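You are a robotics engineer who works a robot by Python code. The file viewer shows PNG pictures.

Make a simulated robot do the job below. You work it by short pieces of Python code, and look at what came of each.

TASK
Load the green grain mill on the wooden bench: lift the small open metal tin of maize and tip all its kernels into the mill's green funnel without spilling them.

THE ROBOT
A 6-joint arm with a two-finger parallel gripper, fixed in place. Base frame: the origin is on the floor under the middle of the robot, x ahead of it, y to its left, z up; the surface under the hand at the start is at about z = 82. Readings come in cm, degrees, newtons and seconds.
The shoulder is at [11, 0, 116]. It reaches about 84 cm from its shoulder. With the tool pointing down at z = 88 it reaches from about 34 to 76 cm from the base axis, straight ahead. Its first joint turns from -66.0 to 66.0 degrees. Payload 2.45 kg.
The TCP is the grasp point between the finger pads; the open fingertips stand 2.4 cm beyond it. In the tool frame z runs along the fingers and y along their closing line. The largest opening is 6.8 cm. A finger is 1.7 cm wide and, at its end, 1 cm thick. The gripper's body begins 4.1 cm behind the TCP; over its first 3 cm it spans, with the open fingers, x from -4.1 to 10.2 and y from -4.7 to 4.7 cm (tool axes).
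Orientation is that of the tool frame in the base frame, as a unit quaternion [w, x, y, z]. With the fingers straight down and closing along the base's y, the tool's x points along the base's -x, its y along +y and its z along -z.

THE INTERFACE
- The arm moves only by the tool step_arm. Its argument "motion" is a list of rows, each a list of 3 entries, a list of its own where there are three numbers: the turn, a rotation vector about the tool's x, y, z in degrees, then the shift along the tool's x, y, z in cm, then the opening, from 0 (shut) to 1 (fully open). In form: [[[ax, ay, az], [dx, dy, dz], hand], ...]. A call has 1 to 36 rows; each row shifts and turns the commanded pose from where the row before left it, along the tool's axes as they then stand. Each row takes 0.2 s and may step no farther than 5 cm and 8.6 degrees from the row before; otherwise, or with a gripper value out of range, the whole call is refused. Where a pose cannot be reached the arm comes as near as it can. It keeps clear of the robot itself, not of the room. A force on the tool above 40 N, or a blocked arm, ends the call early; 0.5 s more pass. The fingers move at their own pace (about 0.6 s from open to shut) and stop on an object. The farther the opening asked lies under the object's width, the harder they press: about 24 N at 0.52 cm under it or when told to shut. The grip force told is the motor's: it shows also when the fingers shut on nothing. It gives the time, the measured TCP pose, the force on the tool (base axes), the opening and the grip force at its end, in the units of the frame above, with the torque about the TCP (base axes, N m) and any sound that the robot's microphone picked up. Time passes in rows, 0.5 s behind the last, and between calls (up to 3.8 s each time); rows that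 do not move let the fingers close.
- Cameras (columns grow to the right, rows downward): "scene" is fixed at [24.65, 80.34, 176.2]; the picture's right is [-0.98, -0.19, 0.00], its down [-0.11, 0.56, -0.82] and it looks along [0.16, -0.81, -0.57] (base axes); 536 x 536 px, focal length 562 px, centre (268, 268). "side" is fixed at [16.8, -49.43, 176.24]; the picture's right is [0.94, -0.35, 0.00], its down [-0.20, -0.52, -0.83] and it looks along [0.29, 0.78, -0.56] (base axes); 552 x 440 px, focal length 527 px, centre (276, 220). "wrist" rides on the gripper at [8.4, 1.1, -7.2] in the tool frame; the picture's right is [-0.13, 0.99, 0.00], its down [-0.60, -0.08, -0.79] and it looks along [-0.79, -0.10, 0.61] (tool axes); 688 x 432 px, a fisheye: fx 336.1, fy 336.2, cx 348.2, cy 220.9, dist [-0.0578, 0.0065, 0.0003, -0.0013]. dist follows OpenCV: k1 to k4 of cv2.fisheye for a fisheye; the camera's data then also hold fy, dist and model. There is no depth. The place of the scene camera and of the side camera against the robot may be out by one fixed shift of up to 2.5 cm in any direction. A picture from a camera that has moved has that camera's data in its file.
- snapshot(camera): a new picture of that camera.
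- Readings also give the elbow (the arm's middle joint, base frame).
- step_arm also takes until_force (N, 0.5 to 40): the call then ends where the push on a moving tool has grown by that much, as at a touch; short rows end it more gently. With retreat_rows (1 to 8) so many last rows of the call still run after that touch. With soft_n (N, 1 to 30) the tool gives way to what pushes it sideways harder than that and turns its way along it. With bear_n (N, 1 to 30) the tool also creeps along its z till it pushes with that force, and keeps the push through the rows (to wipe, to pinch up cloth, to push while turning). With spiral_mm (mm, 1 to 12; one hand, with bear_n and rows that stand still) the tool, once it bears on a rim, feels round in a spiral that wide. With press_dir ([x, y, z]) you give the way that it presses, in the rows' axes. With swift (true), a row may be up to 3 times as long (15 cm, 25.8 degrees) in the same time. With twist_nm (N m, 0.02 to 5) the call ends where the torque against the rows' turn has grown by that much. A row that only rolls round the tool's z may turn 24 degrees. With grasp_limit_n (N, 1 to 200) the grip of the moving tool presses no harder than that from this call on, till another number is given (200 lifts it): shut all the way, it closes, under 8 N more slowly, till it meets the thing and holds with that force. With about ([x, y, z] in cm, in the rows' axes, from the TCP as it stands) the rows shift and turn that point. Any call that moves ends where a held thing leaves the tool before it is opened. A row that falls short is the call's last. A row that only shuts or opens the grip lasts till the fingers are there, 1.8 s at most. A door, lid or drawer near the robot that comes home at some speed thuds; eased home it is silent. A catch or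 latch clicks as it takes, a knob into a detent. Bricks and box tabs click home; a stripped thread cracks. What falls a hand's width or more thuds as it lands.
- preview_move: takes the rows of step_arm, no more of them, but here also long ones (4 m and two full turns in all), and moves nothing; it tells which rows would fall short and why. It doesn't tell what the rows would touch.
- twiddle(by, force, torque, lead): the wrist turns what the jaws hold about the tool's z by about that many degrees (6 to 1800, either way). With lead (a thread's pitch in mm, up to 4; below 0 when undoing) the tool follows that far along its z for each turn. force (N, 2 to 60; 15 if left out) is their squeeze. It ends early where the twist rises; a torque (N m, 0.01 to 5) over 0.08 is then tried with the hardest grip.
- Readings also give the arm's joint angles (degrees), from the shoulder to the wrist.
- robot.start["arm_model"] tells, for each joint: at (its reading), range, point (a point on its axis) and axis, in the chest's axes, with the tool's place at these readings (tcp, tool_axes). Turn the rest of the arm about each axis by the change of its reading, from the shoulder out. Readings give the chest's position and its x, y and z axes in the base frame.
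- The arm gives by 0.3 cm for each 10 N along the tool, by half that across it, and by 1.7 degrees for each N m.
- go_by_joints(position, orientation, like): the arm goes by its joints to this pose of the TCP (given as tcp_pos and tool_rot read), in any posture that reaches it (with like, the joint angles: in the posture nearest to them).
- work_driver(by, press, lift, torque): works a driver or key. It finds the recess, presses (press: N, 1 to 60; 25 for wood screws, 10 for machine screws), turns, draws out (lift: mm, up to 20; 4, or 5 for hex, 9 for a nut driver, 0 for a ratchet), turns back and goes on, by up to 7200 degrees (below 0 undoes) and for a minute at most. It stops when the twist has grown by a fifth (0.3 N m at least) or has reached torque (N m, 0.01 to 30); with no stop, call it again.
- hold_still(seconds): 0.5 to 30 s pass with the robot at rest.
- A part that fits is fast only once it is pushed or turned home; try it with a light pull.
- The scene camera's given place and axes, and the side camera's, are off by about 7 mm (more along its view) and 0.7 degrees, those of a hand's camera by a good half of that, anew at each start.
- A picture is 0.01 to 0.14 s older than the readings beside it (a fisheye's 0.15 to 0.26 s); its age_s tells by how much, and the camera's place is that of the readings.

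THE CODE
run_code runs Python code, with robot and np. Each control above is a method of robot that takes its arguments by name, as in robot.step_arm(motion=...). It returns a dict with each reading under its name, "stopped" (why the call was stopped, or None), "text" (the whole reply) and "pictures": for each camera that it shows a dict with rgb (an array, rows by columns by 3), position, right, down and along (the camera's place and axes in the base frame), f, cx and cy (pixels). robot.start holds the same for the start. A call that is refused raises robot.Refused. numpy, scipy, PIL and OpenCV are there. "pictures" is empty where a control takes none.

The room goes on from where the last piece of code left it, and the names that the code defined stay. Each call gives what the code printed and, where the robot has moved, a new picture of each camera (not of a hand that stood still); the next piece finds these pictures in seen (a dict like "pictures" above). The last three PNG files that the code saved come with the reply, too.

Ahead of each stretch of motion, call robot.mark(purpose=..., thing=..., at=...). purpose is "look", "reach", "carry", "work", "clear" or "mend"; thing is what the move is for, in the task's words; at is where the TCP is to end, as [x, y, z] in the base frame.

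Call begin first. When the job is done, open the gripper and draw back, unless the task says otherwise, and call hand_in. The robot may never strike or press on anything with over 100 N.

Request:
begin()

```text
The code runs in /workdir/runs/start0.
time_s: 0.0
tcp_pos: [48.03, 9.59, 140.04]
tool_rot: [0.001, -0.002, 1.0, 0.001]
force: [0.6, 0.0, -0.7]
wrist_torque: [-0.03, -0.01, 0.03]
finger_gap: 6.81
finger_force: 0.0
joint angles: [-14.4, 4.4, 0.0, 72.9, 0.1, 102.6, 14.4]
elbow: [16.05, 1.42, 147.27]
chest position: [11.05, -0.08, 115.95]
chest axes: [[1.0, 0.0, 0.0], [0.0, 1.0, 0.0], [0.0, 0.0, 1.0]]
at 0 s; pictures: scene, wrist, side
```

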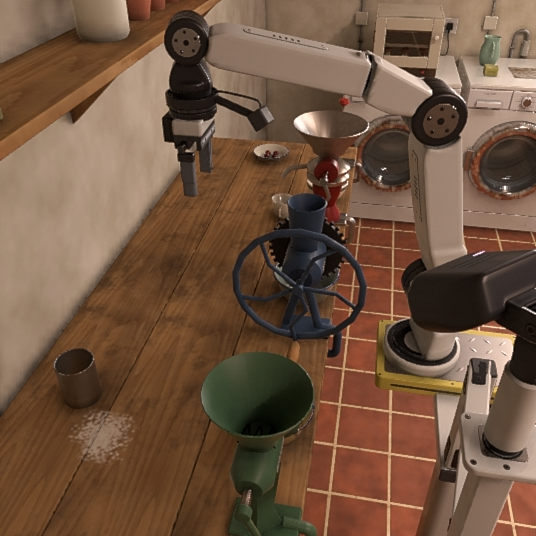

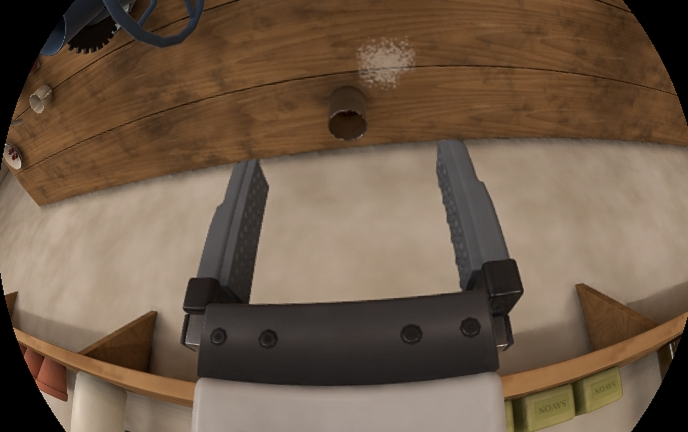

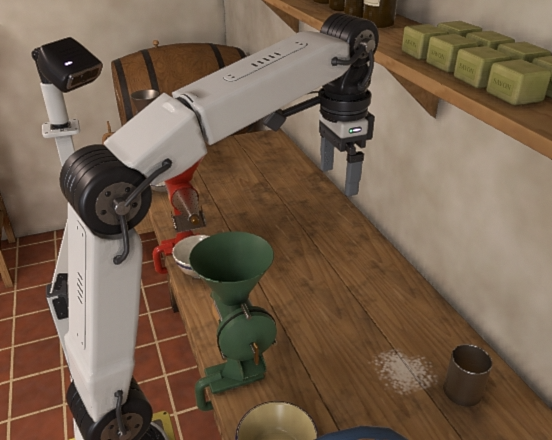

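```python
import numpy as np, cv2
from PIL import Image
S=robot.start
print(S.keys())
for k,v in S.items():
    if k not in('pictures','text'): print(k,v)
for n,p in S['pictures'].items():
    print(n,{k:(v if k!='rgb' else v.shape) for k,v in p.items()})
def up(img,box,s,name):
    x0,y0,x1,y1=box
    im=Image.fromarray(img[y0:y1,x0:x1]).resize(((x1-x0)*s,(y1-y0)*s),Image.BICUBIC); im.save(name)
P=S['pictures']
up(P['scene']['rgb'],(0,0,536,536),2,'a.png')
up(P['side']['rgb'],(0,0,552,440),2,'b.png')
up(P['wrist']['rgb'],(0,0,688,432),2,'c.png')
```

```text
dict_keys(['stopped', 'text', 'time_s', 'tcp_pos', 'tool_rot', 'force', 'wrist_torque', 'finger_gap', 'finger_force', 'joint angles', 'elbow', 'chest position', 'chest axes', 'pictures', 'arm_model'])
stopped None
time_s 0.0
tcp_pos [48.03, 9.59, 140.04]
tool_rot [0.001, -0.002, 1.0, 0.001]
force [0.6, 0.0, -0.7]
wrist_torque [-0.03, -0.01, 0.03]
finger_gap 6.81
finger_force 0.0
joint angles [-14.4, 4.4, 0.0, 72.9, 0.1, 102.6, 14.4]
elbow [16.05, 1.42, 147.27]
chest position [11.05, -0.08, 115.95]
chest axes [[1.0, 0.0, 0.0], [0.0, 1.0, 0.0], [0.0, 0.0, 1.0]]
arm_model {'at': [-14.42, 4.42, 0.0, 72.85, 0.05, 102.61, 14.38], 'range': [[-64.0, 64.0], [-18.0, 155.0], [0.0, 0.0], [2.0, 147.0], [-164.0, 164.0], [-115.0, 115.0], [-172.0, 172.0]], 'point': [[0.0, 0.0, -11.8], [0.0, 0.0, 0.0], [0.71, 0.18, 9.48], [5.13, 1.32, 31.36], [14.9, 3.83, 36.58], [36.94, 9.5, 41.72], [36.96, 9.51, 35.12]], 'axis': [[0.0, 0.0, -1.0], [-0.2491, 0.9685, 0.0], [0.0, 0.0, 0.0], [-0.2491, 0.9685, 0.0], [0.9447, 0.243, 0.2202], [-0.2493, 0.9684, 0.0009], [0.0018, 0.0014, -1.0]], 'slides': [False, False, False, False, False, False, False], 'tcp': [36.98, 9.53, 24.02], 'tool_axes': [[-1.0, -0.001, -0.0018], [-0.001, 1.0, 0.0014], [0.0018, 0.0014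, -1.0]]}
scene {'position': array([ 24.65,  80.34, 176.2 ]), 'right': array([-0.9814, -0.1919,  0.    ]), 'down': array([-0.1093,  0.5592, -0.8218]), 'along': array([ 0.1577, -0.8065, -0.5698]), 'f': 561.9, 'cx': 268.0, 'cy': 268.0, 'age_s': 0.131, 'rgb': (536, 536, 3)}
wrist {'position': array([ 39.54,  10.63, 147.32]), 'right': array([0.1265, 0.9919, 0.0014]), 'down': array([ 0.6028, -0.0779,  0.794 ]), 'along': array([ 0.7878, -0.0996, -0.6079]), 'f': 336.1, 'cx': 348.2, 'cy': 220.9, 'fy': 336.2, 'dist': array([-0.0578,  0.0065,  0.0003, -0.0013]), 'model': 'fisheye', 'age_s': 0.199, 'rgb': (432, 688, 3)}
side {'position': array([ 16.8 , -49.43, 176.24]), 'right': array([ 0.9358, -0.3525,  0.    ]), 'down': array([-0.1965, -0.5215, -0.8303]), 'along': array([ 0.2927,  0.777 , -0.5573]), 'f': 526.7, 'cx': 276.0, 'cy': 220.0, 'age_s': 0.113, 'rgb': (440, 552, 3)}
at 0 s; pictures: a.png, b.png, c.png
```

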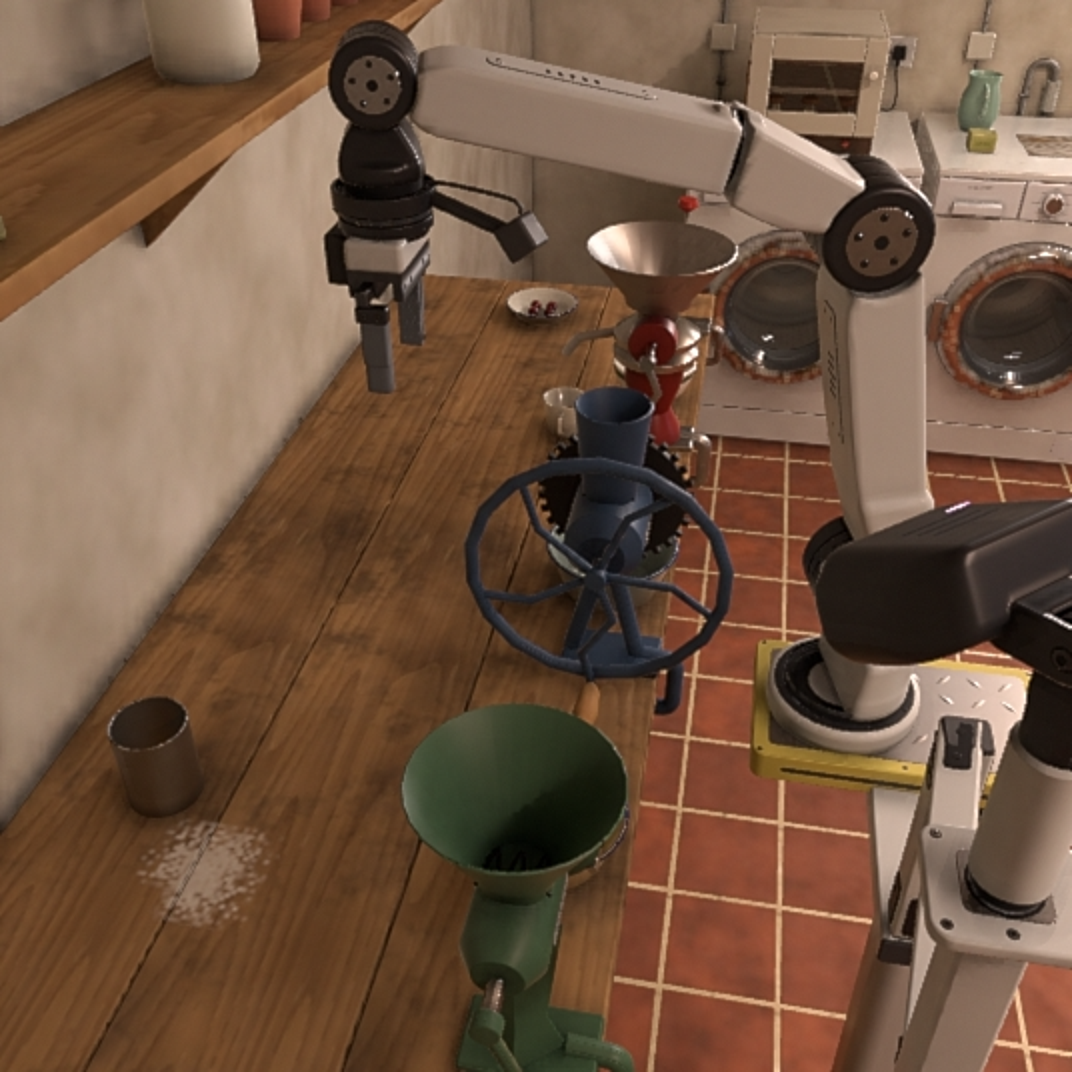

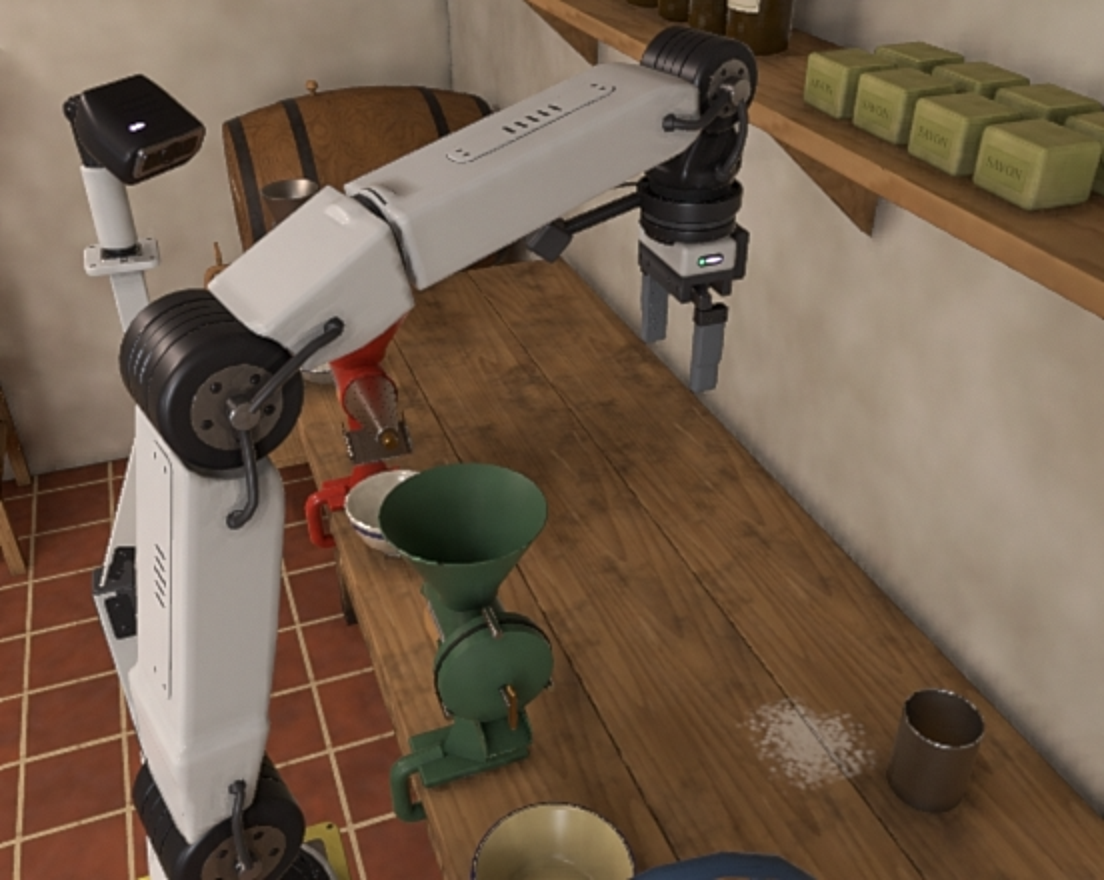

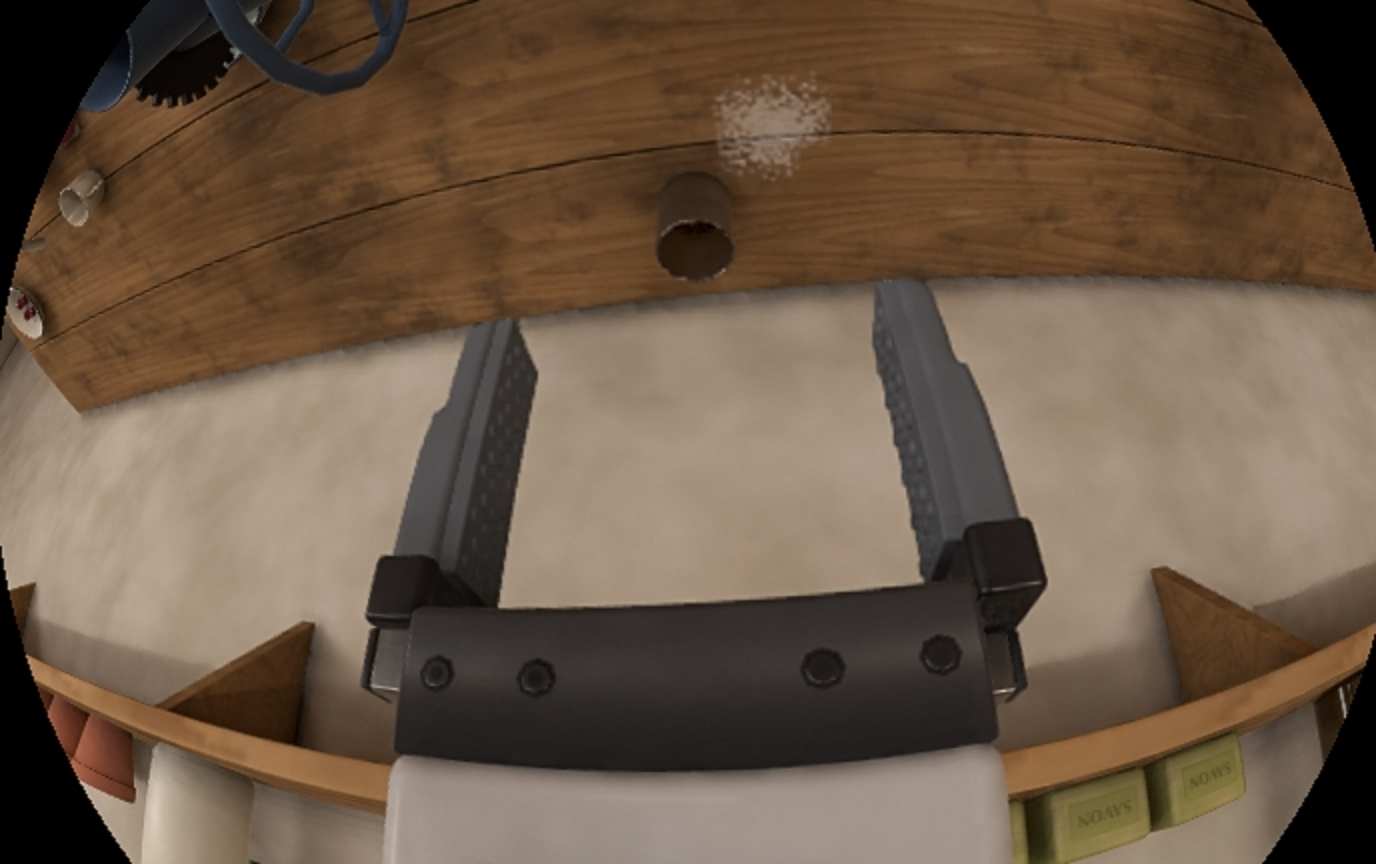

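```python
def crop(img,box,s,name,grid=10,gamma=1.0):
    x0,y0,x1,y1=box
    a=img[y0:y1,x0:x1].astype(np.float32)/255
    a=(np.clip(a,0,1)**gamma*255).astype(np.uint8)
    im=cv2.resize(a,None,fx=s,fy=s,interpolation=cv2.INTER_CUBIC)
    if grid:
        for x in range((x0//grid+1)*grid,x1,grid):
            X=int((x-x0+0.5)*s); cv2.line(im,(X,0),(X,8),(255,255,0),1); cv2.putText(im,str(x),(X-12,20),0,0.35,(255,255,0),1)
        for y in range((y0//grid+1)*grid,y1,grid):
            Y=int((y-y0+0.5)*s); cv2.line(im,(0,Y),(8,Y),(255,255,0),1); cv2.putText(im,str(y),(10,Y+4),0,0.35,(255,255,0),1)
    if name: Image.fromarray(im).save(name)
    return im
a=crop(P['scene']['rgb'],(40,335,120,420),9,None,gamma=0.7)
b=crop(P['side']['rgb'],(430,330,510,415),9,None,gamma=0.7)
Image.fromarray(np.hstack([a,b])).save('a.png')
crop(P['wrist']['rgb'],(315,75,385,150),12,'b.png',gamma=0.6)
a=crop(P['scene']['rgb'],(190,340,330,480),6,None,gamma=0.7)
b=crop(P['side']['rgb'],(165,220,305,360),6,None,gamma=0.7)
Image.fromarray(np.hstack([a,b])).save('c.png')
```

```text
at 0 s; pictures: a.png, b.png, c.png
```

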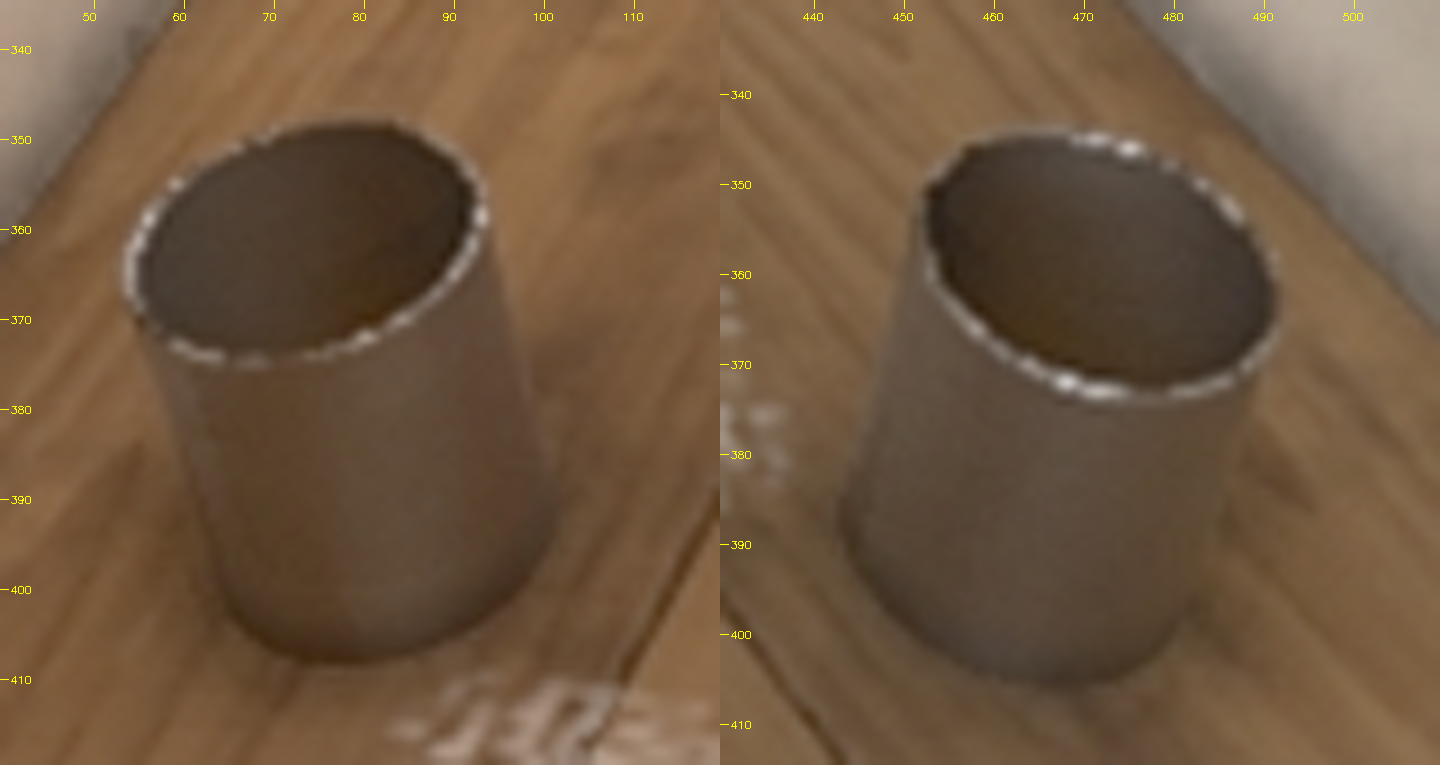

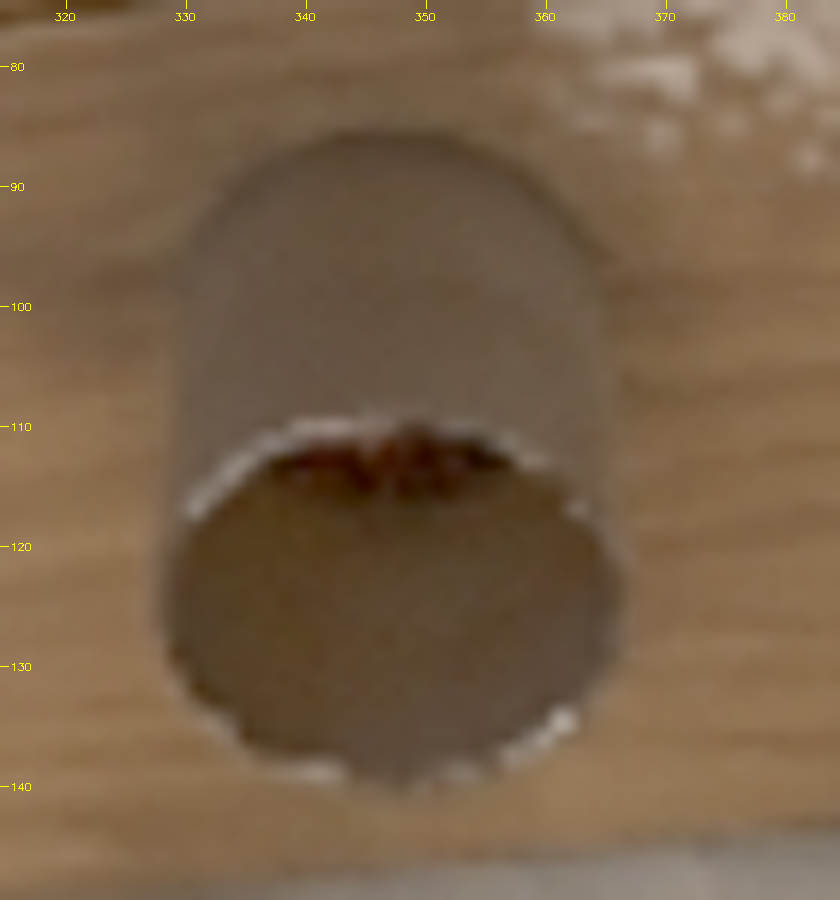

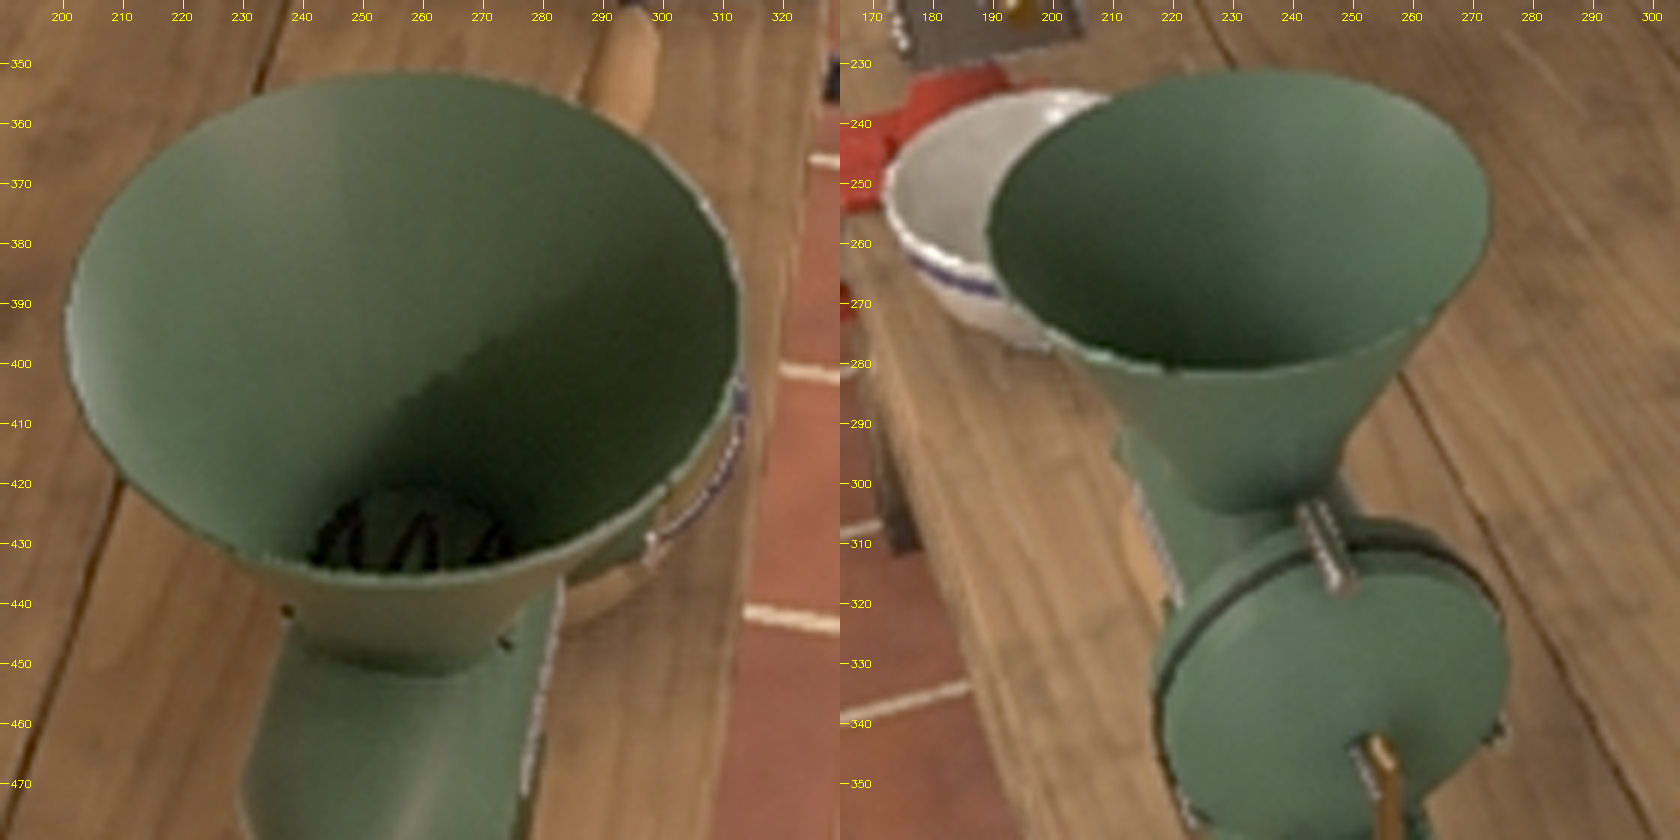

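```python
from scipy.spatial.transform import Rotation as Rot
from scipy.optimize import least_squares
def proj(c,X,off=np.zeros(3)):
    X=np.atleast_2d(X).astype(float)-(c['position']+off)
    x=X@c['right'];y=X@c['down'];z=X@c['along']
    if c.get('model')=='fisheye':
        r=np.hypot(x,y);th=np.arctan2(r,z);k=c['dist']
        td=th*(1+k[0]*th**2+k[1]*th**4+k[2]*th**6+k[3]*th**8)
        s=td/np.maximum(r,1e-9)
        return np.c_[c['cx']+c['f']*x*s,c['cy']+c['fy']*y*s]
    return np.c_[c['cx']+c['f']*x/z,c['cy']+c['f']*y/z]
def ray(c,uv):
    u,v=uv
    if c.get('model')=='fisheye':
        a=(u-c['cx'])/c['f'];b=(v-c['cy'])/c['fy'];td=np.hypot(a,b);k=c['dist'];th=td
        for _ in range(30): th=td/(1+k[0]*th**2+k[1]*th**4+k[2]*th**6+k[3]*th**8)
        d=np.sin(th)*(a*c['right']+b*c['down'])/max(td,1e-9)+np.cos(th)*c['along']
    else:
        d=(u-c['cx'])/c['f']*c['right']+(v-c['cy'])/c['f']*c['down']+c['along']
    return d/np.linalg.norm(d)
def tri(obs):
    A=np.zeros((3,3));b=np.zeros(3)
    for c,uv in obs:
        d=ray(c,uv);M=np.eye(3)-np.outer(d,d);A+=M;b+=M@c['position']
    X=np.linalg.solve(A,b)
    return X,[float(np.linalg.norm(np.cross(X-c['position'],ray(c,uv)))) for c,uv in obs]
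def onz(c,uv,z):
    d=ray(c,uv);return c['position']+d*(z-c['position'][2])/d[2]
sc,sd,wr=P['scene'],P['side'],P['wrist']
print('tin rim',tri([(sc,(73.7,361.5)),(sd,(472,358.8))]),tri([(sc,(73.7,361.5)),(sd,(472,358.8)),(wr,(347,125))]))
print('funnel',tri([(sc,(257,393.5)),(sd,(231.5,256))]))
for z in (82,86,88,90,92,94): print(z,onz(wr,(347,125),z),onz(sc,(73.7,361.5),z),onz(sd,(472,358.8),z))
print('flour',tri([(sc,(102,436)),(sd,(404,371))]),tri([(sc,(102,436)),(sd,(404,371)),(wr,(386,62))]))
a=crop(sc['rgb'],(155,110,235,210),8,None,gamma=0.7)
b=crop(sd['rgb'],(305,110,385,210),8,None,gamma=0.7)
R0=Rot.from_quat(np.roll(S['tool_rot'],-1)).as_matrix();T0=np.array(S['tcp_pos'])
for im,c,(x0,y0) in ((a,sc,(155,110)),(b,sd,(305,110))):
    for sy in(-1,1):
        for x in(-.85,.85):
            for y in(3.4,4.4):
                u,v=proj(c,T0+R0@np.array([x,sy*y,2.4]))[0]
                cv2.circle(im,(int((u-x0+.5)*8),int((v-y0+.5)*8)),3,(255,0,0),-1)
Image.fromarray(np.hstack([a,b])).save('a.png')
```

```text
tin rim (array([80.13600372,  4.89478406, 93.5413713 ]), [0.44512530486442764, 0.44512530486441276]) (array([79.78639312,  5.10782306, 93.26679628]), [0.9129129673422199, 0.16446374198657074, 0.9472327432069131])
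funnel (array([ 36.6361493 ,  26.24452256, 116.01980683]), [0.1927483153350164, 0.19274831533502457])
82 [86.8428004   4.39976507 82.        ] [88.49530861 -5.93315557 82.        ] [88.33900644 12.30266725 82.        ]
86 [83.94611942  4.78128589 86.        ] [85.78425517 -2.26975193 86.        ] [85.30254607  9.68243519 86.        ]
88 [82.49777893  4.9720463  88.        ] [84.42872845 -0.43805012 88.        ] [83.78431588  8.37231917 88.        ]
90 [81.04943844  5.1628067  90.        ] [83.07320173  1.3936517  90.        ] [82.26608569  7.06220314 90.        ]
92 [79.60109795  5.35356711 92.        ] [81.717675    3.22535352 92.        ] [80.74785551  5.75208711 92.        ]
94 [78.15275746  5.54432752 94.        ] [80.36214828  5.05705533 94.        ] [79.22962532  4.44197108 94.        ]
flour (array([71.5156563 , 14.06108721, 83.20767214]), [0.4029407242408402, 0.40294072424083177]) (array([71.11187641, 14.31320255, 83.1286971 ]), [0.8168471835509401, 0.26438572195260207, 0.8770397652282985])
at 0 s; pictures: a.png
```

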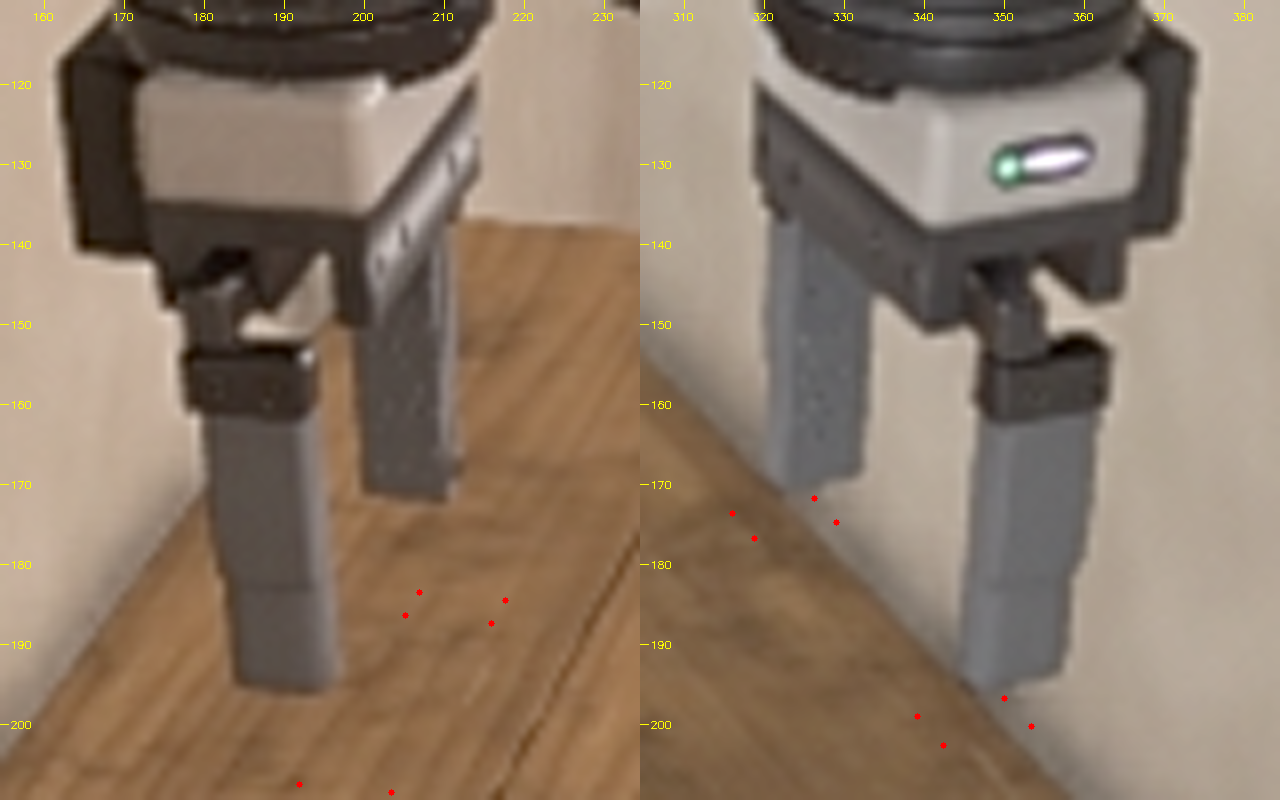

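```python
def tp(p): return T0+R0@np.array(p,float)
# tool x=-base x
fing=[('scene',tp([-.85,4.4,2.4]),(183.8,195.2)),('scene',tp([.85,4.4,2.4]),(195.3,196)),('scene',tp([-.85,-3.4,2.4]),(199.8,171)),('scene',tp([.85,-3.4,2.4]),(210.3,172.2)),
      ('side',tp([.85,-4.4,2.4]),(347.5,195.8)),('side',tp([-.85,-4.4,2.4]),(357.5,193.2)),('side',tp([.85,3.4,2.4]),(322.6,171.3)),('side',tp([-.85,3.4,2.4]),(332.4,168.4))]
def res(o): return np.concatenate([proj(P[n],X,o)[0]-uv for n,X,uv in fing])
r=least_squares(res,np.zeros(3));print(r.x,r.fun.round(1))
def pts(l,x0,y0,s,dx=0): return np.array([((x-dx)/s+x0-.5,y/s+y0-.5) for x,y in l])
tin_sc=pts([(127,270),(150,217),(178,184),(240,148),(350,123),(400,128),(455,160),(483,212),(458,274),(402,321),(366,338),(250,362),(185,347),(140,315)],40,335,9)
tin_sd=pts([(925,210),(965,152),(1040,131),(1098,140),(1130,148),(1200,184),(1232,210),(1278,295),(1250,367),(1160,397),(1100,391),(1066,382),(975,328),(932,265)],430,330,9,720)
tin_wr=pts([(162,600),(197,507),(240,462),(320,428),(400,422),(500,440),(578,508),(622,600),(600,675),(562,720),(510,755),(410,785),(322,772),(218,720),(175,660)],315,75,12)
bot_sc=pts([(225,615),(270,652),(340,665),(420,650),(490,610),(540,560)],40,335,9)
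bot_sd=pts([(843,550),(880,612),(950,662),(1050,687),(1130,672),(1180,630)],430,330,9,720)
bot_wr=pts([(195,225),(240,178),(310,142),(390,130),(470,143),(540,187),(585,240)],315,75,12)
fun_sc=pts([(66,320),(90,240),(150,168),(250,103),(410,71),(540,90),(640,140),(710,215),(741,310),(725,410),(665,495),(570,555),(400,582),(260,562),(150,500),(90,420)],190,340,6)
fun_sd=pts([(987,230),(1020,160),(1110,103),(1200,76),(1290,70),(1400,92),(1465,140),(1491,205),(1470,275),(1420,325),(1330,361),(1210,374),(1100,357),(1020,305)],165,220,6,840)
th=np.linspace(0,2*np.pi,1441)
def circ(c,r): return np.c_[c[0]+r*np.cos(th),c[1]+r*np.sin(th),np.full_like(th,c[2])]
def cres(cam,c,r,uv):
    q=proj(cam,circ(c,r)); out=[]
    m=q.mean(0)
    for p in uv:
        i=np.argmin(((q[:-1]-p)**2).sum(1)); t=q[i+1]-q[i]; t/=np.linalg.norm(t); n=np.array([t[1],-t[0]])
        out.append(n@(p-q[i]))
    return np.array(out)
def adj(c,d,w):
    c=dict(c);Rm=Rot.from_rotvec(np.radians(w)).as_matrix()
    c['position']=c['position']+d
    for k in('right','down','along'): c[k]=Rm@c[k]
    return c
def cams(x): return adj(sc,x[0:3]+x[3:6],x[6:9]),adj(sd,x[0:3]+x[9:12],x[12:15]),adj(wr,x[15:18],x[18:21])
def res(x):
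    A,B,W=cams(x);C={'scene':A,'side':B}
    t=x[21:24];rt=x[24];zb=x[25];f=x[26:29];rf=x[29];fl=np.r_[x[30:32],zb]
    o=[x[0:3]/1.5,x[3:6]/.5,x[6:9]/.45,x[9:12]/.5,x[12:15]/.45,x[15:18]/.25,x[18:21]/.28,[(zb-82)/.5]]
    o+= [(proj(C[n],X)[0]-uv)/.8 for n,X,uv in fing]
    for cam,a,b in((A,tin_sc,bot_sc),(B,tin_sd,bot_sd),(W,tin_wr,bot_wr)):
        o+=[cres(cam,t,rt,a)/.6,cres(cam,[t[0],t[1],zb],rt,b)/.8]
    o+=[cres(A,f,rf,fun_sc)/.6,cres(B,f,rf,fun_sd)/.6]
    o+=[(proj(A,fl)[0]-(101.5,436))/2,(proj(B,fl)[0]-(404,371))/2,(proj(W,fl)[0]-(386,62))/2]
    return np.concatenate(o)
x0=np.r_[r.x,np.zeros(18),79,5,92,3,82,36,26,114,8,70,14]
r2=least_squares(res,x0,diff_step=None)
x=r2.x;np.set_printoptions(precision=2,suppress=True,linewidth=150)
print(x[:21]);print('tin',x[21:26],'funnel',x[26:30],'flour',x[30:],r2.cost)
print(np.sqrt(np.diag(np.linalg.inv(r2.jac.T@r2.jac)))[21:])
print(r2.fun)
A,B,W=cams(x)
```

```text
[-0.56058273  0.75610552 -1.73289759] [ 2.8  1.9  3.   2.1  2.5  2.6  2.8  2.4  2.1 -2.   3.2 -1.7  2.4 -3.1
  3.  -2.2]
[-0.43 -0.33 -1.58  0.07 -0.02 -0.41  0.39  0.14 -0.15 -0.12 -0.02  0.23  0.43  0.05  0.02 -0.09  0.05 -0.05  0.11  0.12  0.03]
tin [79.35  5.54 91.95  3.86 81.9 ] funnel [ 35.98  26.93 114.99   7.85] flour [70.66 14.86] 13.560376536580911
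[0.3  0.2  0.32 0.03 0.39 0.13 0.16 0.16 0.04 0.38 0.33]
[-0.29 -0.22 -1.05  0.14 -0.04 -0.82  0.87  0.31 -0.33 -0.23 -0.03  0.47  0.97  0.11  0.05 -0.37  0.2  -0.21  0.4   0.41  0.12 -0.19 -0.14 -0.09
  0.26  0.3  -0.2   0.23  0.41 -0.08 -0.92 -0.05  0.29  0.33  0.12 -0.8   0.72  0.37 -0.21  0.24 -0.12  0.28  0.14  0.03  0.56 -0.73 -0.6  -0.2
  0.13  0.07  0.45 -0.02 -0.65 -0.14  0.22  0.48  0.8   0.08  0.38 -0.32 -0.58  0.11 -0.02  0.14  0.06 -0.03 -0.17 -0.03  0.05 -0.05  0.08  0.55
 -1.   -0.78 -0.28  0.23  0.35 -0.53  0.24  0.35 -0.2  -0.02  0.33 -0.23  0.95 -0.38 -0.06  0.12  0.09 -0.44  0.35  0.19  0.32 -0.83 -0.32  0.01
  0.14  0.09  0.35 -0.2  -0.56 -0.1   0.77 -0.1  -0.49 -0.58 -0.27  0.33  0.81  0.13 -0.83 -0.97  0.86 -0.1  -0.15  0.51 -0.5   0.16  1.23  0.58
 -0.18 -1.21 -0.35  0.68  0.32 -0.58  0.21  0.51 -0.29  0.29  0.16 -0.2  -0.24 -0.45 -0.17  0.26]
at 0 s; pictures: none, as the robot has not moved
```

```python
crop(sc['rgb'],(220,180,390,380),5,'a.png',gamma=0.7)
crop(wr['rgb'],(0,0,230,130),6,'b.png',gamma=0.6)
crop(sd['rgb'],(180,290,440,440),5,'c.png',gamma=0.7)
# bench edges
for uv in[(0,415),(100,280),(180,175)]: print('back',onz(A,uv,82))
for uv in[(552,410),(400,250),(285,135)]: print('back',onz(B,uv,82))
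for uv in[(305,535),(320,390),(355,160)]: print('front',onz(A,uv,82))
for uv in[(218,435),(175,300)]: print('front',onz(B,uv,82))
print('bracket',tri([(A,(74,122)),(W,(152,373))]),tri([(A,(74,122)),(W,(155,312))]),tri([(B,(435,117)),(W,(577,284))]))
```

```text
back [93.59 14.07 82.  ]
back [ 93.5  -34.11  82.  ]
back [  92.57 -101.47   82.  ]
back [93.59 -5.09 82.  ]
back [93.83 53.82 82.  ]
back [ 91.9  141.42  82.  ]
front [27.86 27.68 82.  ]
front [29.12 -5.45 82.  ]
front [  29.42 -127.41   82.  ]
front [27.54 13.75 82.  ]
front [27.56 55.86 82.  ]
bracket (array([ 80.36, -20.35, 137.85]), [4.88710884342499, 4.887108843424972]) (array([ 94.26, -38.64, 125.52]), [0.0671999958596377, 0.0671999958596502]) (array([ 95.16,  50.1 , 124.74]), [0.002322028599355422, 0.0023220285993288572])
at 0 s; pictures: a.png, b.png, c.png
```

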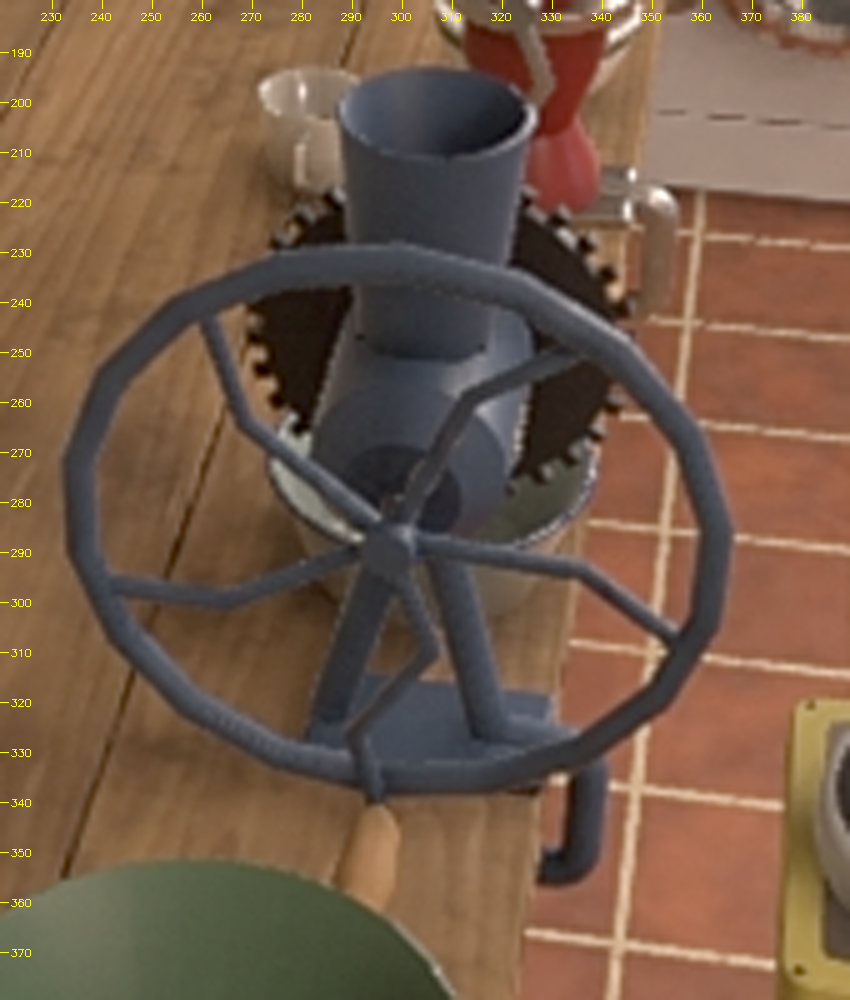

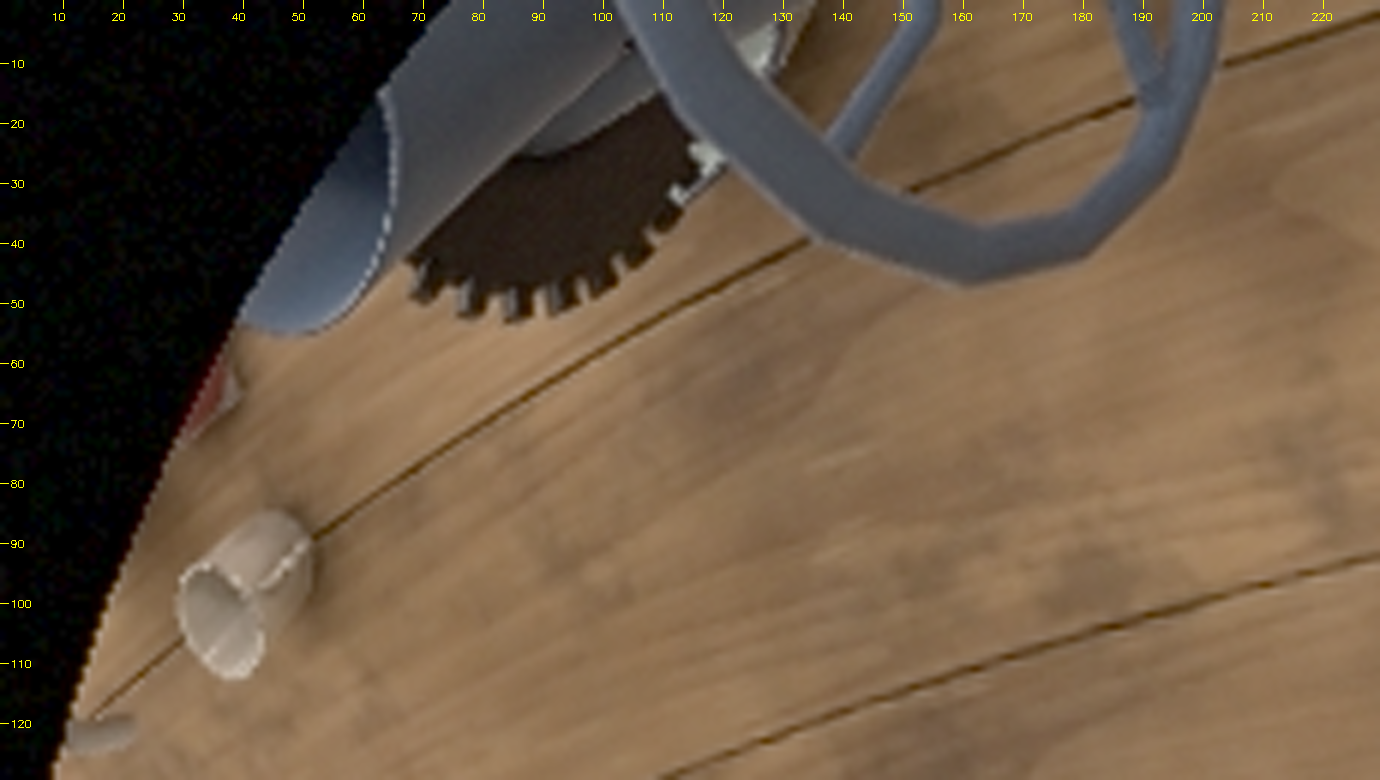

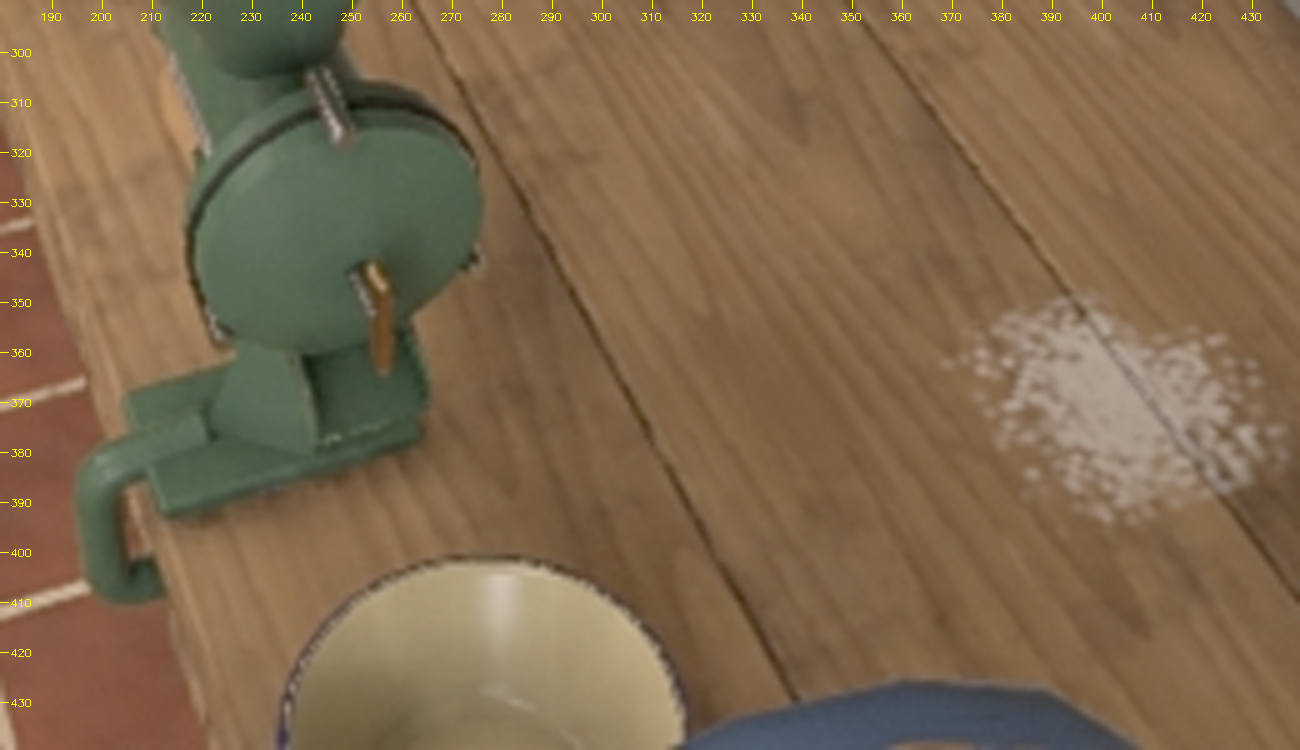

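```python
wh_sc=pts([(80,470),(110,375),(185,305),(290,262),(410,262),(520,290),(620,350),(690,440),(717,535),(705,630),(660,705),(580,755),(480,780),(370,775),(280,755),(195,710),(125,635),(85,550)],220,180,5)
wh_wr=pts([(665,10),(710,95),(835,205),(965,255),(1075,232),(1160,150),(1200,20)],0,0,6)
wh_sd=pts([(790,725),(910,700),(1040,712)],180,290,5)
def wheel(p): return np.c_[p[0]+p[3]*np.cos(th),np.full_like(th,p[1]),p[2]+p[3]*np.sin(th)]
def dres(cam,X,uv):
    q=proj(cam,X);return np.array([np.sqrt(((q-p)**2).sum(1).min()) for p in uv])
rw=least_squares(lambda p:np.r_[dres(A,wheel(p),wh_sc),dres(W,wheel(p),wh_wr),dres(B,wheel(p),wh_sd)],[36,-12,105,13],diff_step=1e-3)
print('wheel',rw.x,rw.fun)
for y in(-20,-25,-30):
    d=ray(A,(307,202));print(A['position']+d*(y-A['position'][1])/d[1])
# shelf front edge (line along y): intersect planes
def plane(c,a,b): n=np.cross(ray(c,a),ray(c,b));n/=np.linalg.norm(n);return n,n@c['position']
pl=[plane(A,(0,146),(215,0)),plane(B,(552,136),(378,48)),plane(W,(100,370),(600,350))]
for n,d in pl: print(n,d)
M=np.array([[n[0],n[2]] for n,d in pl]);print(np.linalg.lstsq(M,np.array([d-n[1]*10 for n,d in pl]),rcond=None)[0])
AM=S['arm_model'];CH=np.array(S['chest position'])
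idx=[0,1,3,4,5,6]
q0=np.array(AM['at'])[idx];PT=np.array(AM['point'])[idx];AX=np.array(AM['axis'])[idx];RG=np.array(AM['range'])[idx]
TA=np.array(AM['tool_axes']).T
def fk(q,full=False):
    Rm=np.eye(3);t=np.zeros(3);ps=[]
    for i in range(6):
        ps.append(Rm@PT[i]+t+CH)
        Ri=Rot.from_rotvec(AX[i]/np.linalg.norm(AX[i])*np.radians(q[i]-q0[i])).as_matrix()
        t=t+Rm@(PT[i]-Ri@PT[i]);Rm=Rm@Ri
    p=Rm@np.array(AM['tcp'])+t+CH
    return (p,Rm@TA,np.array(ps)) if full else (p,Rm@TA)
def ik(p,Rm,qs):
    def f(q):
        a,b=fk(q);return np.r_[a-p,20*Rot.from_matrix(b@Rm.T).as_rotvec()]
    r=least_squares(f,np.clip(qs,RG[:,0]+.01,RG[:,1]-.01),bounds=(RG[:,0],RG[:,1]));return r.x,np.linalg.norm(r.fun)
print(fk(q0,True))
RD=np.diag([-1.,1,-1])
def Rz(a): return Rot.from_euler('z',a,degrees=True).as_matrix()
def Ry(a): return Rot.from_euler('y',a,degrees=True).as_matrix()
def Rtool(head,tilt): return Rz(head)@Ry(-tilt)@RD   # tilt>0: fingers lean toward the heading
print(Rtool(0,40))
for h in(10,0,-15,-30):
    n=Rz(h)@[0,1,0];p=np.array([79.35,5.54,91.3])+3.8*n
    q,e=ik(p,Rtool(h,40),q0);print(h,q,round(e,2),fk(q,True)[2][[2,3,4]].round(0).tolist())
```

```text
wheel [ 36.03 -14.74 102.22  13.81] [0.74 0.23 0.09 0.55 0.28 0.08 0.12 0.46 0.72 0.04 1.01 0.23 0.35 0.9  0.16 0.54 0.19 0.43 0.71 0.91 0.06 0.13 0.12 0.68 0.21 0.13 0.48 0.29]
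[ 35.5  -20.   119.88]
[ 36.06 -25.   117.16]
[ 36.62 -30.   114.45]
[-0.52  0.   -0.85] -161.02596203641588
[0.46 0.   0.89] 162.83366370865326
[0.12 0.02 0.99] 151.1203971258245
[ 76.11 143.02]
(array([ 48.03,   9.45, 139.97]), array([[-1., -0.,  0.],
       [-0.,  1.,  0.],
       [-0.,  0., -1.]]), array([[ 11.05,  -0.08, 104.15],
       [ 11.05,  -0.08, 115.95],
       [ 16.18,   1.24, 147.31],
       [ 25.95,   3.75, 152.53],
       [ 47.99,   9.42, 157.67],
       [ 48.01,   9.43, 151.07]]))
[[-0.77  0.    0.64]
 [ 0.    1.    0.  ]
 [-0.64  0.   -0.77]]
10 [ -7.45  65.66  67.84  14.08   6.73 -15.94] 0.0 [[41.0, 4.0, 126.0], [51.0, 5.0, 121.0], [67.0, 7.0, 105.0]]
0 [ -9.38  66.98  65.03 -35.98  10.29  42.76] 0.0 [[41.0, 5.0, 126.0], [51.0, 7.0, 120.0], [68.0, 9.0, 105.0]]
-15 [-11.84  70.49  57.71 -49.59  22.42  68.55] 0.0 [[41.0, 6.0, 124.0], [51.0, 8.0, 119.0], [69.0, 12.0, 105.0]]
-30 [-13.59  76.38  45.64 -47.76  36.79  77.52] 0.0 [[42.0, 7.0, 121.0], [52.0, 10.0, 117.0], [71.0, 15.0, 105.0]]
at 0 s; pictures: none, as the robot has not moved
```

```python
from scipy.spatial.transform import Slerp
print('mast head',tri([(A,(470,285)),(B,(72,65))]))
TIN=np.array([79.35,5.54,91.95]);RT=3.86;FUN=np.array([35.98,26.93,115.0]);RF=7.85
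AL=35.
def grasp(T,h):
    return T+Rz(h)@np.array([-0.33,3.6,-0.53]),Rtool(h,AL)
LIP_T=Rtool(0,AL).T@(np.array([RT,0,0])-np.array([-0.33,3.6,-0.53]))
print('lip in tool',LIP_T)
def pourpose(h,beta,s,z):
    Rm=Rtool(h,AL-beta);lip=FUN+Rz(h)@np.array([s,0,z]);return lip-Rm@LIP_T,Rm
for h in(-10,-20,-30):
    p,Rm=grasp(TIN,h);q,e=ik(p,Rm,q0);print('grasp',h,q,round(e,2))
for h in(-40,-50,-60,-70):
    q=np.array([-40,30,90,-45,50,80.])
    for b,z in((0,13),(35,11),(60,7),(90,3.5),(115,3.5),(135,4.5)):
        p,Rm=pourpose(h,b,-3,z);q,e=ik(p,Rm,q);print(h,b,q,round(e,2),p,fk(q,True)[2][[2,4]].round(0).tolist())
```

```text
mast head (array([ 15.36,  43.13, 148.36]), [0.21123938809352355, 0.21123938809353204])
lip in tool [-3.74 -3.6   1.97]
grasp -10 [-10.61  69.21  58.25 -31.98  22.43  47.11] 0.0
grasp -20 [-11.9   72.18  52.17 -37.06  30.21  60.15] 0.0
grasp -30 [-12.89  76.36  43.72 -38.09  39.27  68.53] 0.0
-40 0 [-64.    10.9   89.51 -26.2   89.29 107.29] 4.28 [ 32.79  34.31 127.47] [[15.0, 8.0, 147.0], [30.0, 39.0, 143.0]]
-40 35 [-57.07   6.08  91.15  -0.    82.77  97.08] 0.0 [ 33.13  34.02 127.97] [[14.0, 5.0, 147.0], [33.0, 34.0, 146.0]]
-40 60 [-44.81   6.63  97.64  25.36  79.26  79.23] 0.0 [ 34.04  33.26 125.36] [[16.0, 5.0, 147.0], [40.0, 28.0, 141.0]]
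-40 90 [-32.51  13.97 103.25  51.44  87.51  58.09] 0.0 [ 35.59  31.96 122.69] [[20.0, 6.0, 146.0], [47.0, 23.0, 133.0]]
-40 115 [-26.58  22.68 104.53  67.46 101.93  48.32] 0.0 [ 36.98  30.79 122.52] [[24.0, 7.0, 144.0], [50.0, 20.0, 126.0]]
-40 135 [-25.05  29.71 105.35  79.13 114.61  44.77] 0.0 [ 37.98  29.95 122.84] [[28.0, 8.0, 142.0], [51.0, 19.0, 120.0]]
-50 0 [-64.    15.91  83.67 -26.37  95.66 115.73] 3.01 [ 34.12  34.75 127.47] [[16.0, 10.0, 146.0], [31.0, 41.0, 143.0]]
-50 35 [-55.89   7.96  88.91  -0.    83.14 105.9 ] 0.0 [ 34.41  34.4  127.97] [[15.0, 6.0, 147.0], [34.0, 34.0, 146.0]]
-50 60 [-43.92   6.04  98.33  25.83  75.35  87.34] 0.0 [ 35.17  33.5  125.36] [[16.0, 4.0, 147.0], [40.0, 28.0, 141.0]]
-50 90 [-31.06  11.11 106.99  55.03  80.92  61.94] 0.0 [ 36.47  31.95 122.69] [[19.0, 5.0, 146.0], [46.0, 21.0, 133.0]]
-50 115 [-24.57  19.07 109.89  72.47  95.43  48.84] 0.0 [ 37.64  30.55 122.52] [[23.0, 5.0, 145.0], [49.0, 17.0, 126.0]]
-50 135 [-22.86  26.24 111.16  84.16 108.93  43.13] 0.0 [ 38.47  29.56 122.84] [[26.0, 6.0, 143.0], [50.0, 16.0, 120.0]]
-60 0 [-64.    20.24  78.49 -26.43 101.37 123.88] 1.41 [ 35.5   34.96 127.47] [[17.0, 12.0, 145.0], [32.0, 43.0, 142.0]]
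-60 35 [-54.54   9.59  86.92  -0.    83.5  114.54] 0.0 [ 35.73  34.56 127.97] [[16.0, 7.0, 147.0], [36.0, 35.0, 146.0]]
-60 60 [-43.1    5.29  99.22  25.75  71.35  95.63] 0.0 [ 36.32  33.54 125.36] [[15.0, 4.0, 147.0], [40.0, 27.0, 141.0]]
-60 90 [-29.94   8.01 110.88  58.47  73.96  65.64] 0.0 [ 37.33  31.79 122.69] [[17.0, 4.0, 147.0], [45.0, 19.0, 133.0]]
-60 115 [-22.94  15.19 115.43  77.84  88.79  48.89] 0.0 [ 38.24  30.21 122.52] [[21.0, 4.0, 146.0], [47.0, 15.0, 126.0]]
-60 135 [-21.05  22.55 117.18  89.72 103.39  41.01] 0.0 [ 38.89  29.09 122.84] [[25.0, 5.0, 144.0], [48.0, 14.0, 120.0]]
-70 0 [-63.32  23.88  73.87 -25.76 106.24 131.35] 0.0 [ 36.9   34.92 127.47] [[18.0, 14.0, 144.0], [33.0, 44.0, 142.0]]
-70 35 [-53.05  10.93  85.24  -0.    83.83 123.05] 0.0 [ 37.06  34.49 127.97] [[16.0, 7.0, 147.0], [37.0, 34.0, 146.0]]
-70 60 [-42.38   4.38 100.27  25.05  67.36 104.23] 0.0 [ 37.46  33.38 125.36] [[15.0, 3.0, 147.0], [40.0, 26.0, 141.0]]
-70 90 [-29.23   4.72 114.84  61.77  66.6   69.31] 0.0 [ 38.16  31.48 122.69] [[16.0, 3.0, 147.0], [43.0, 18.0, 133.0]]
-70 115 [-21.79  11.06 121.05  83.73  82.    48.48] 0.0 [ 38.78  29.77 122.52] [[19.0, 3.0, 146.0], [45.0, 13.0, 126.0]]
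-70 135 [-19.74  18.67 123.3   96.    98.03  38.46] 0.0 [ 39.22  28.55 122.84] [[23.0, 4.0, 145.0], [45.0, 12.0, 120.0]]
at 0 s; pictures: none, as the robot has not moved
```

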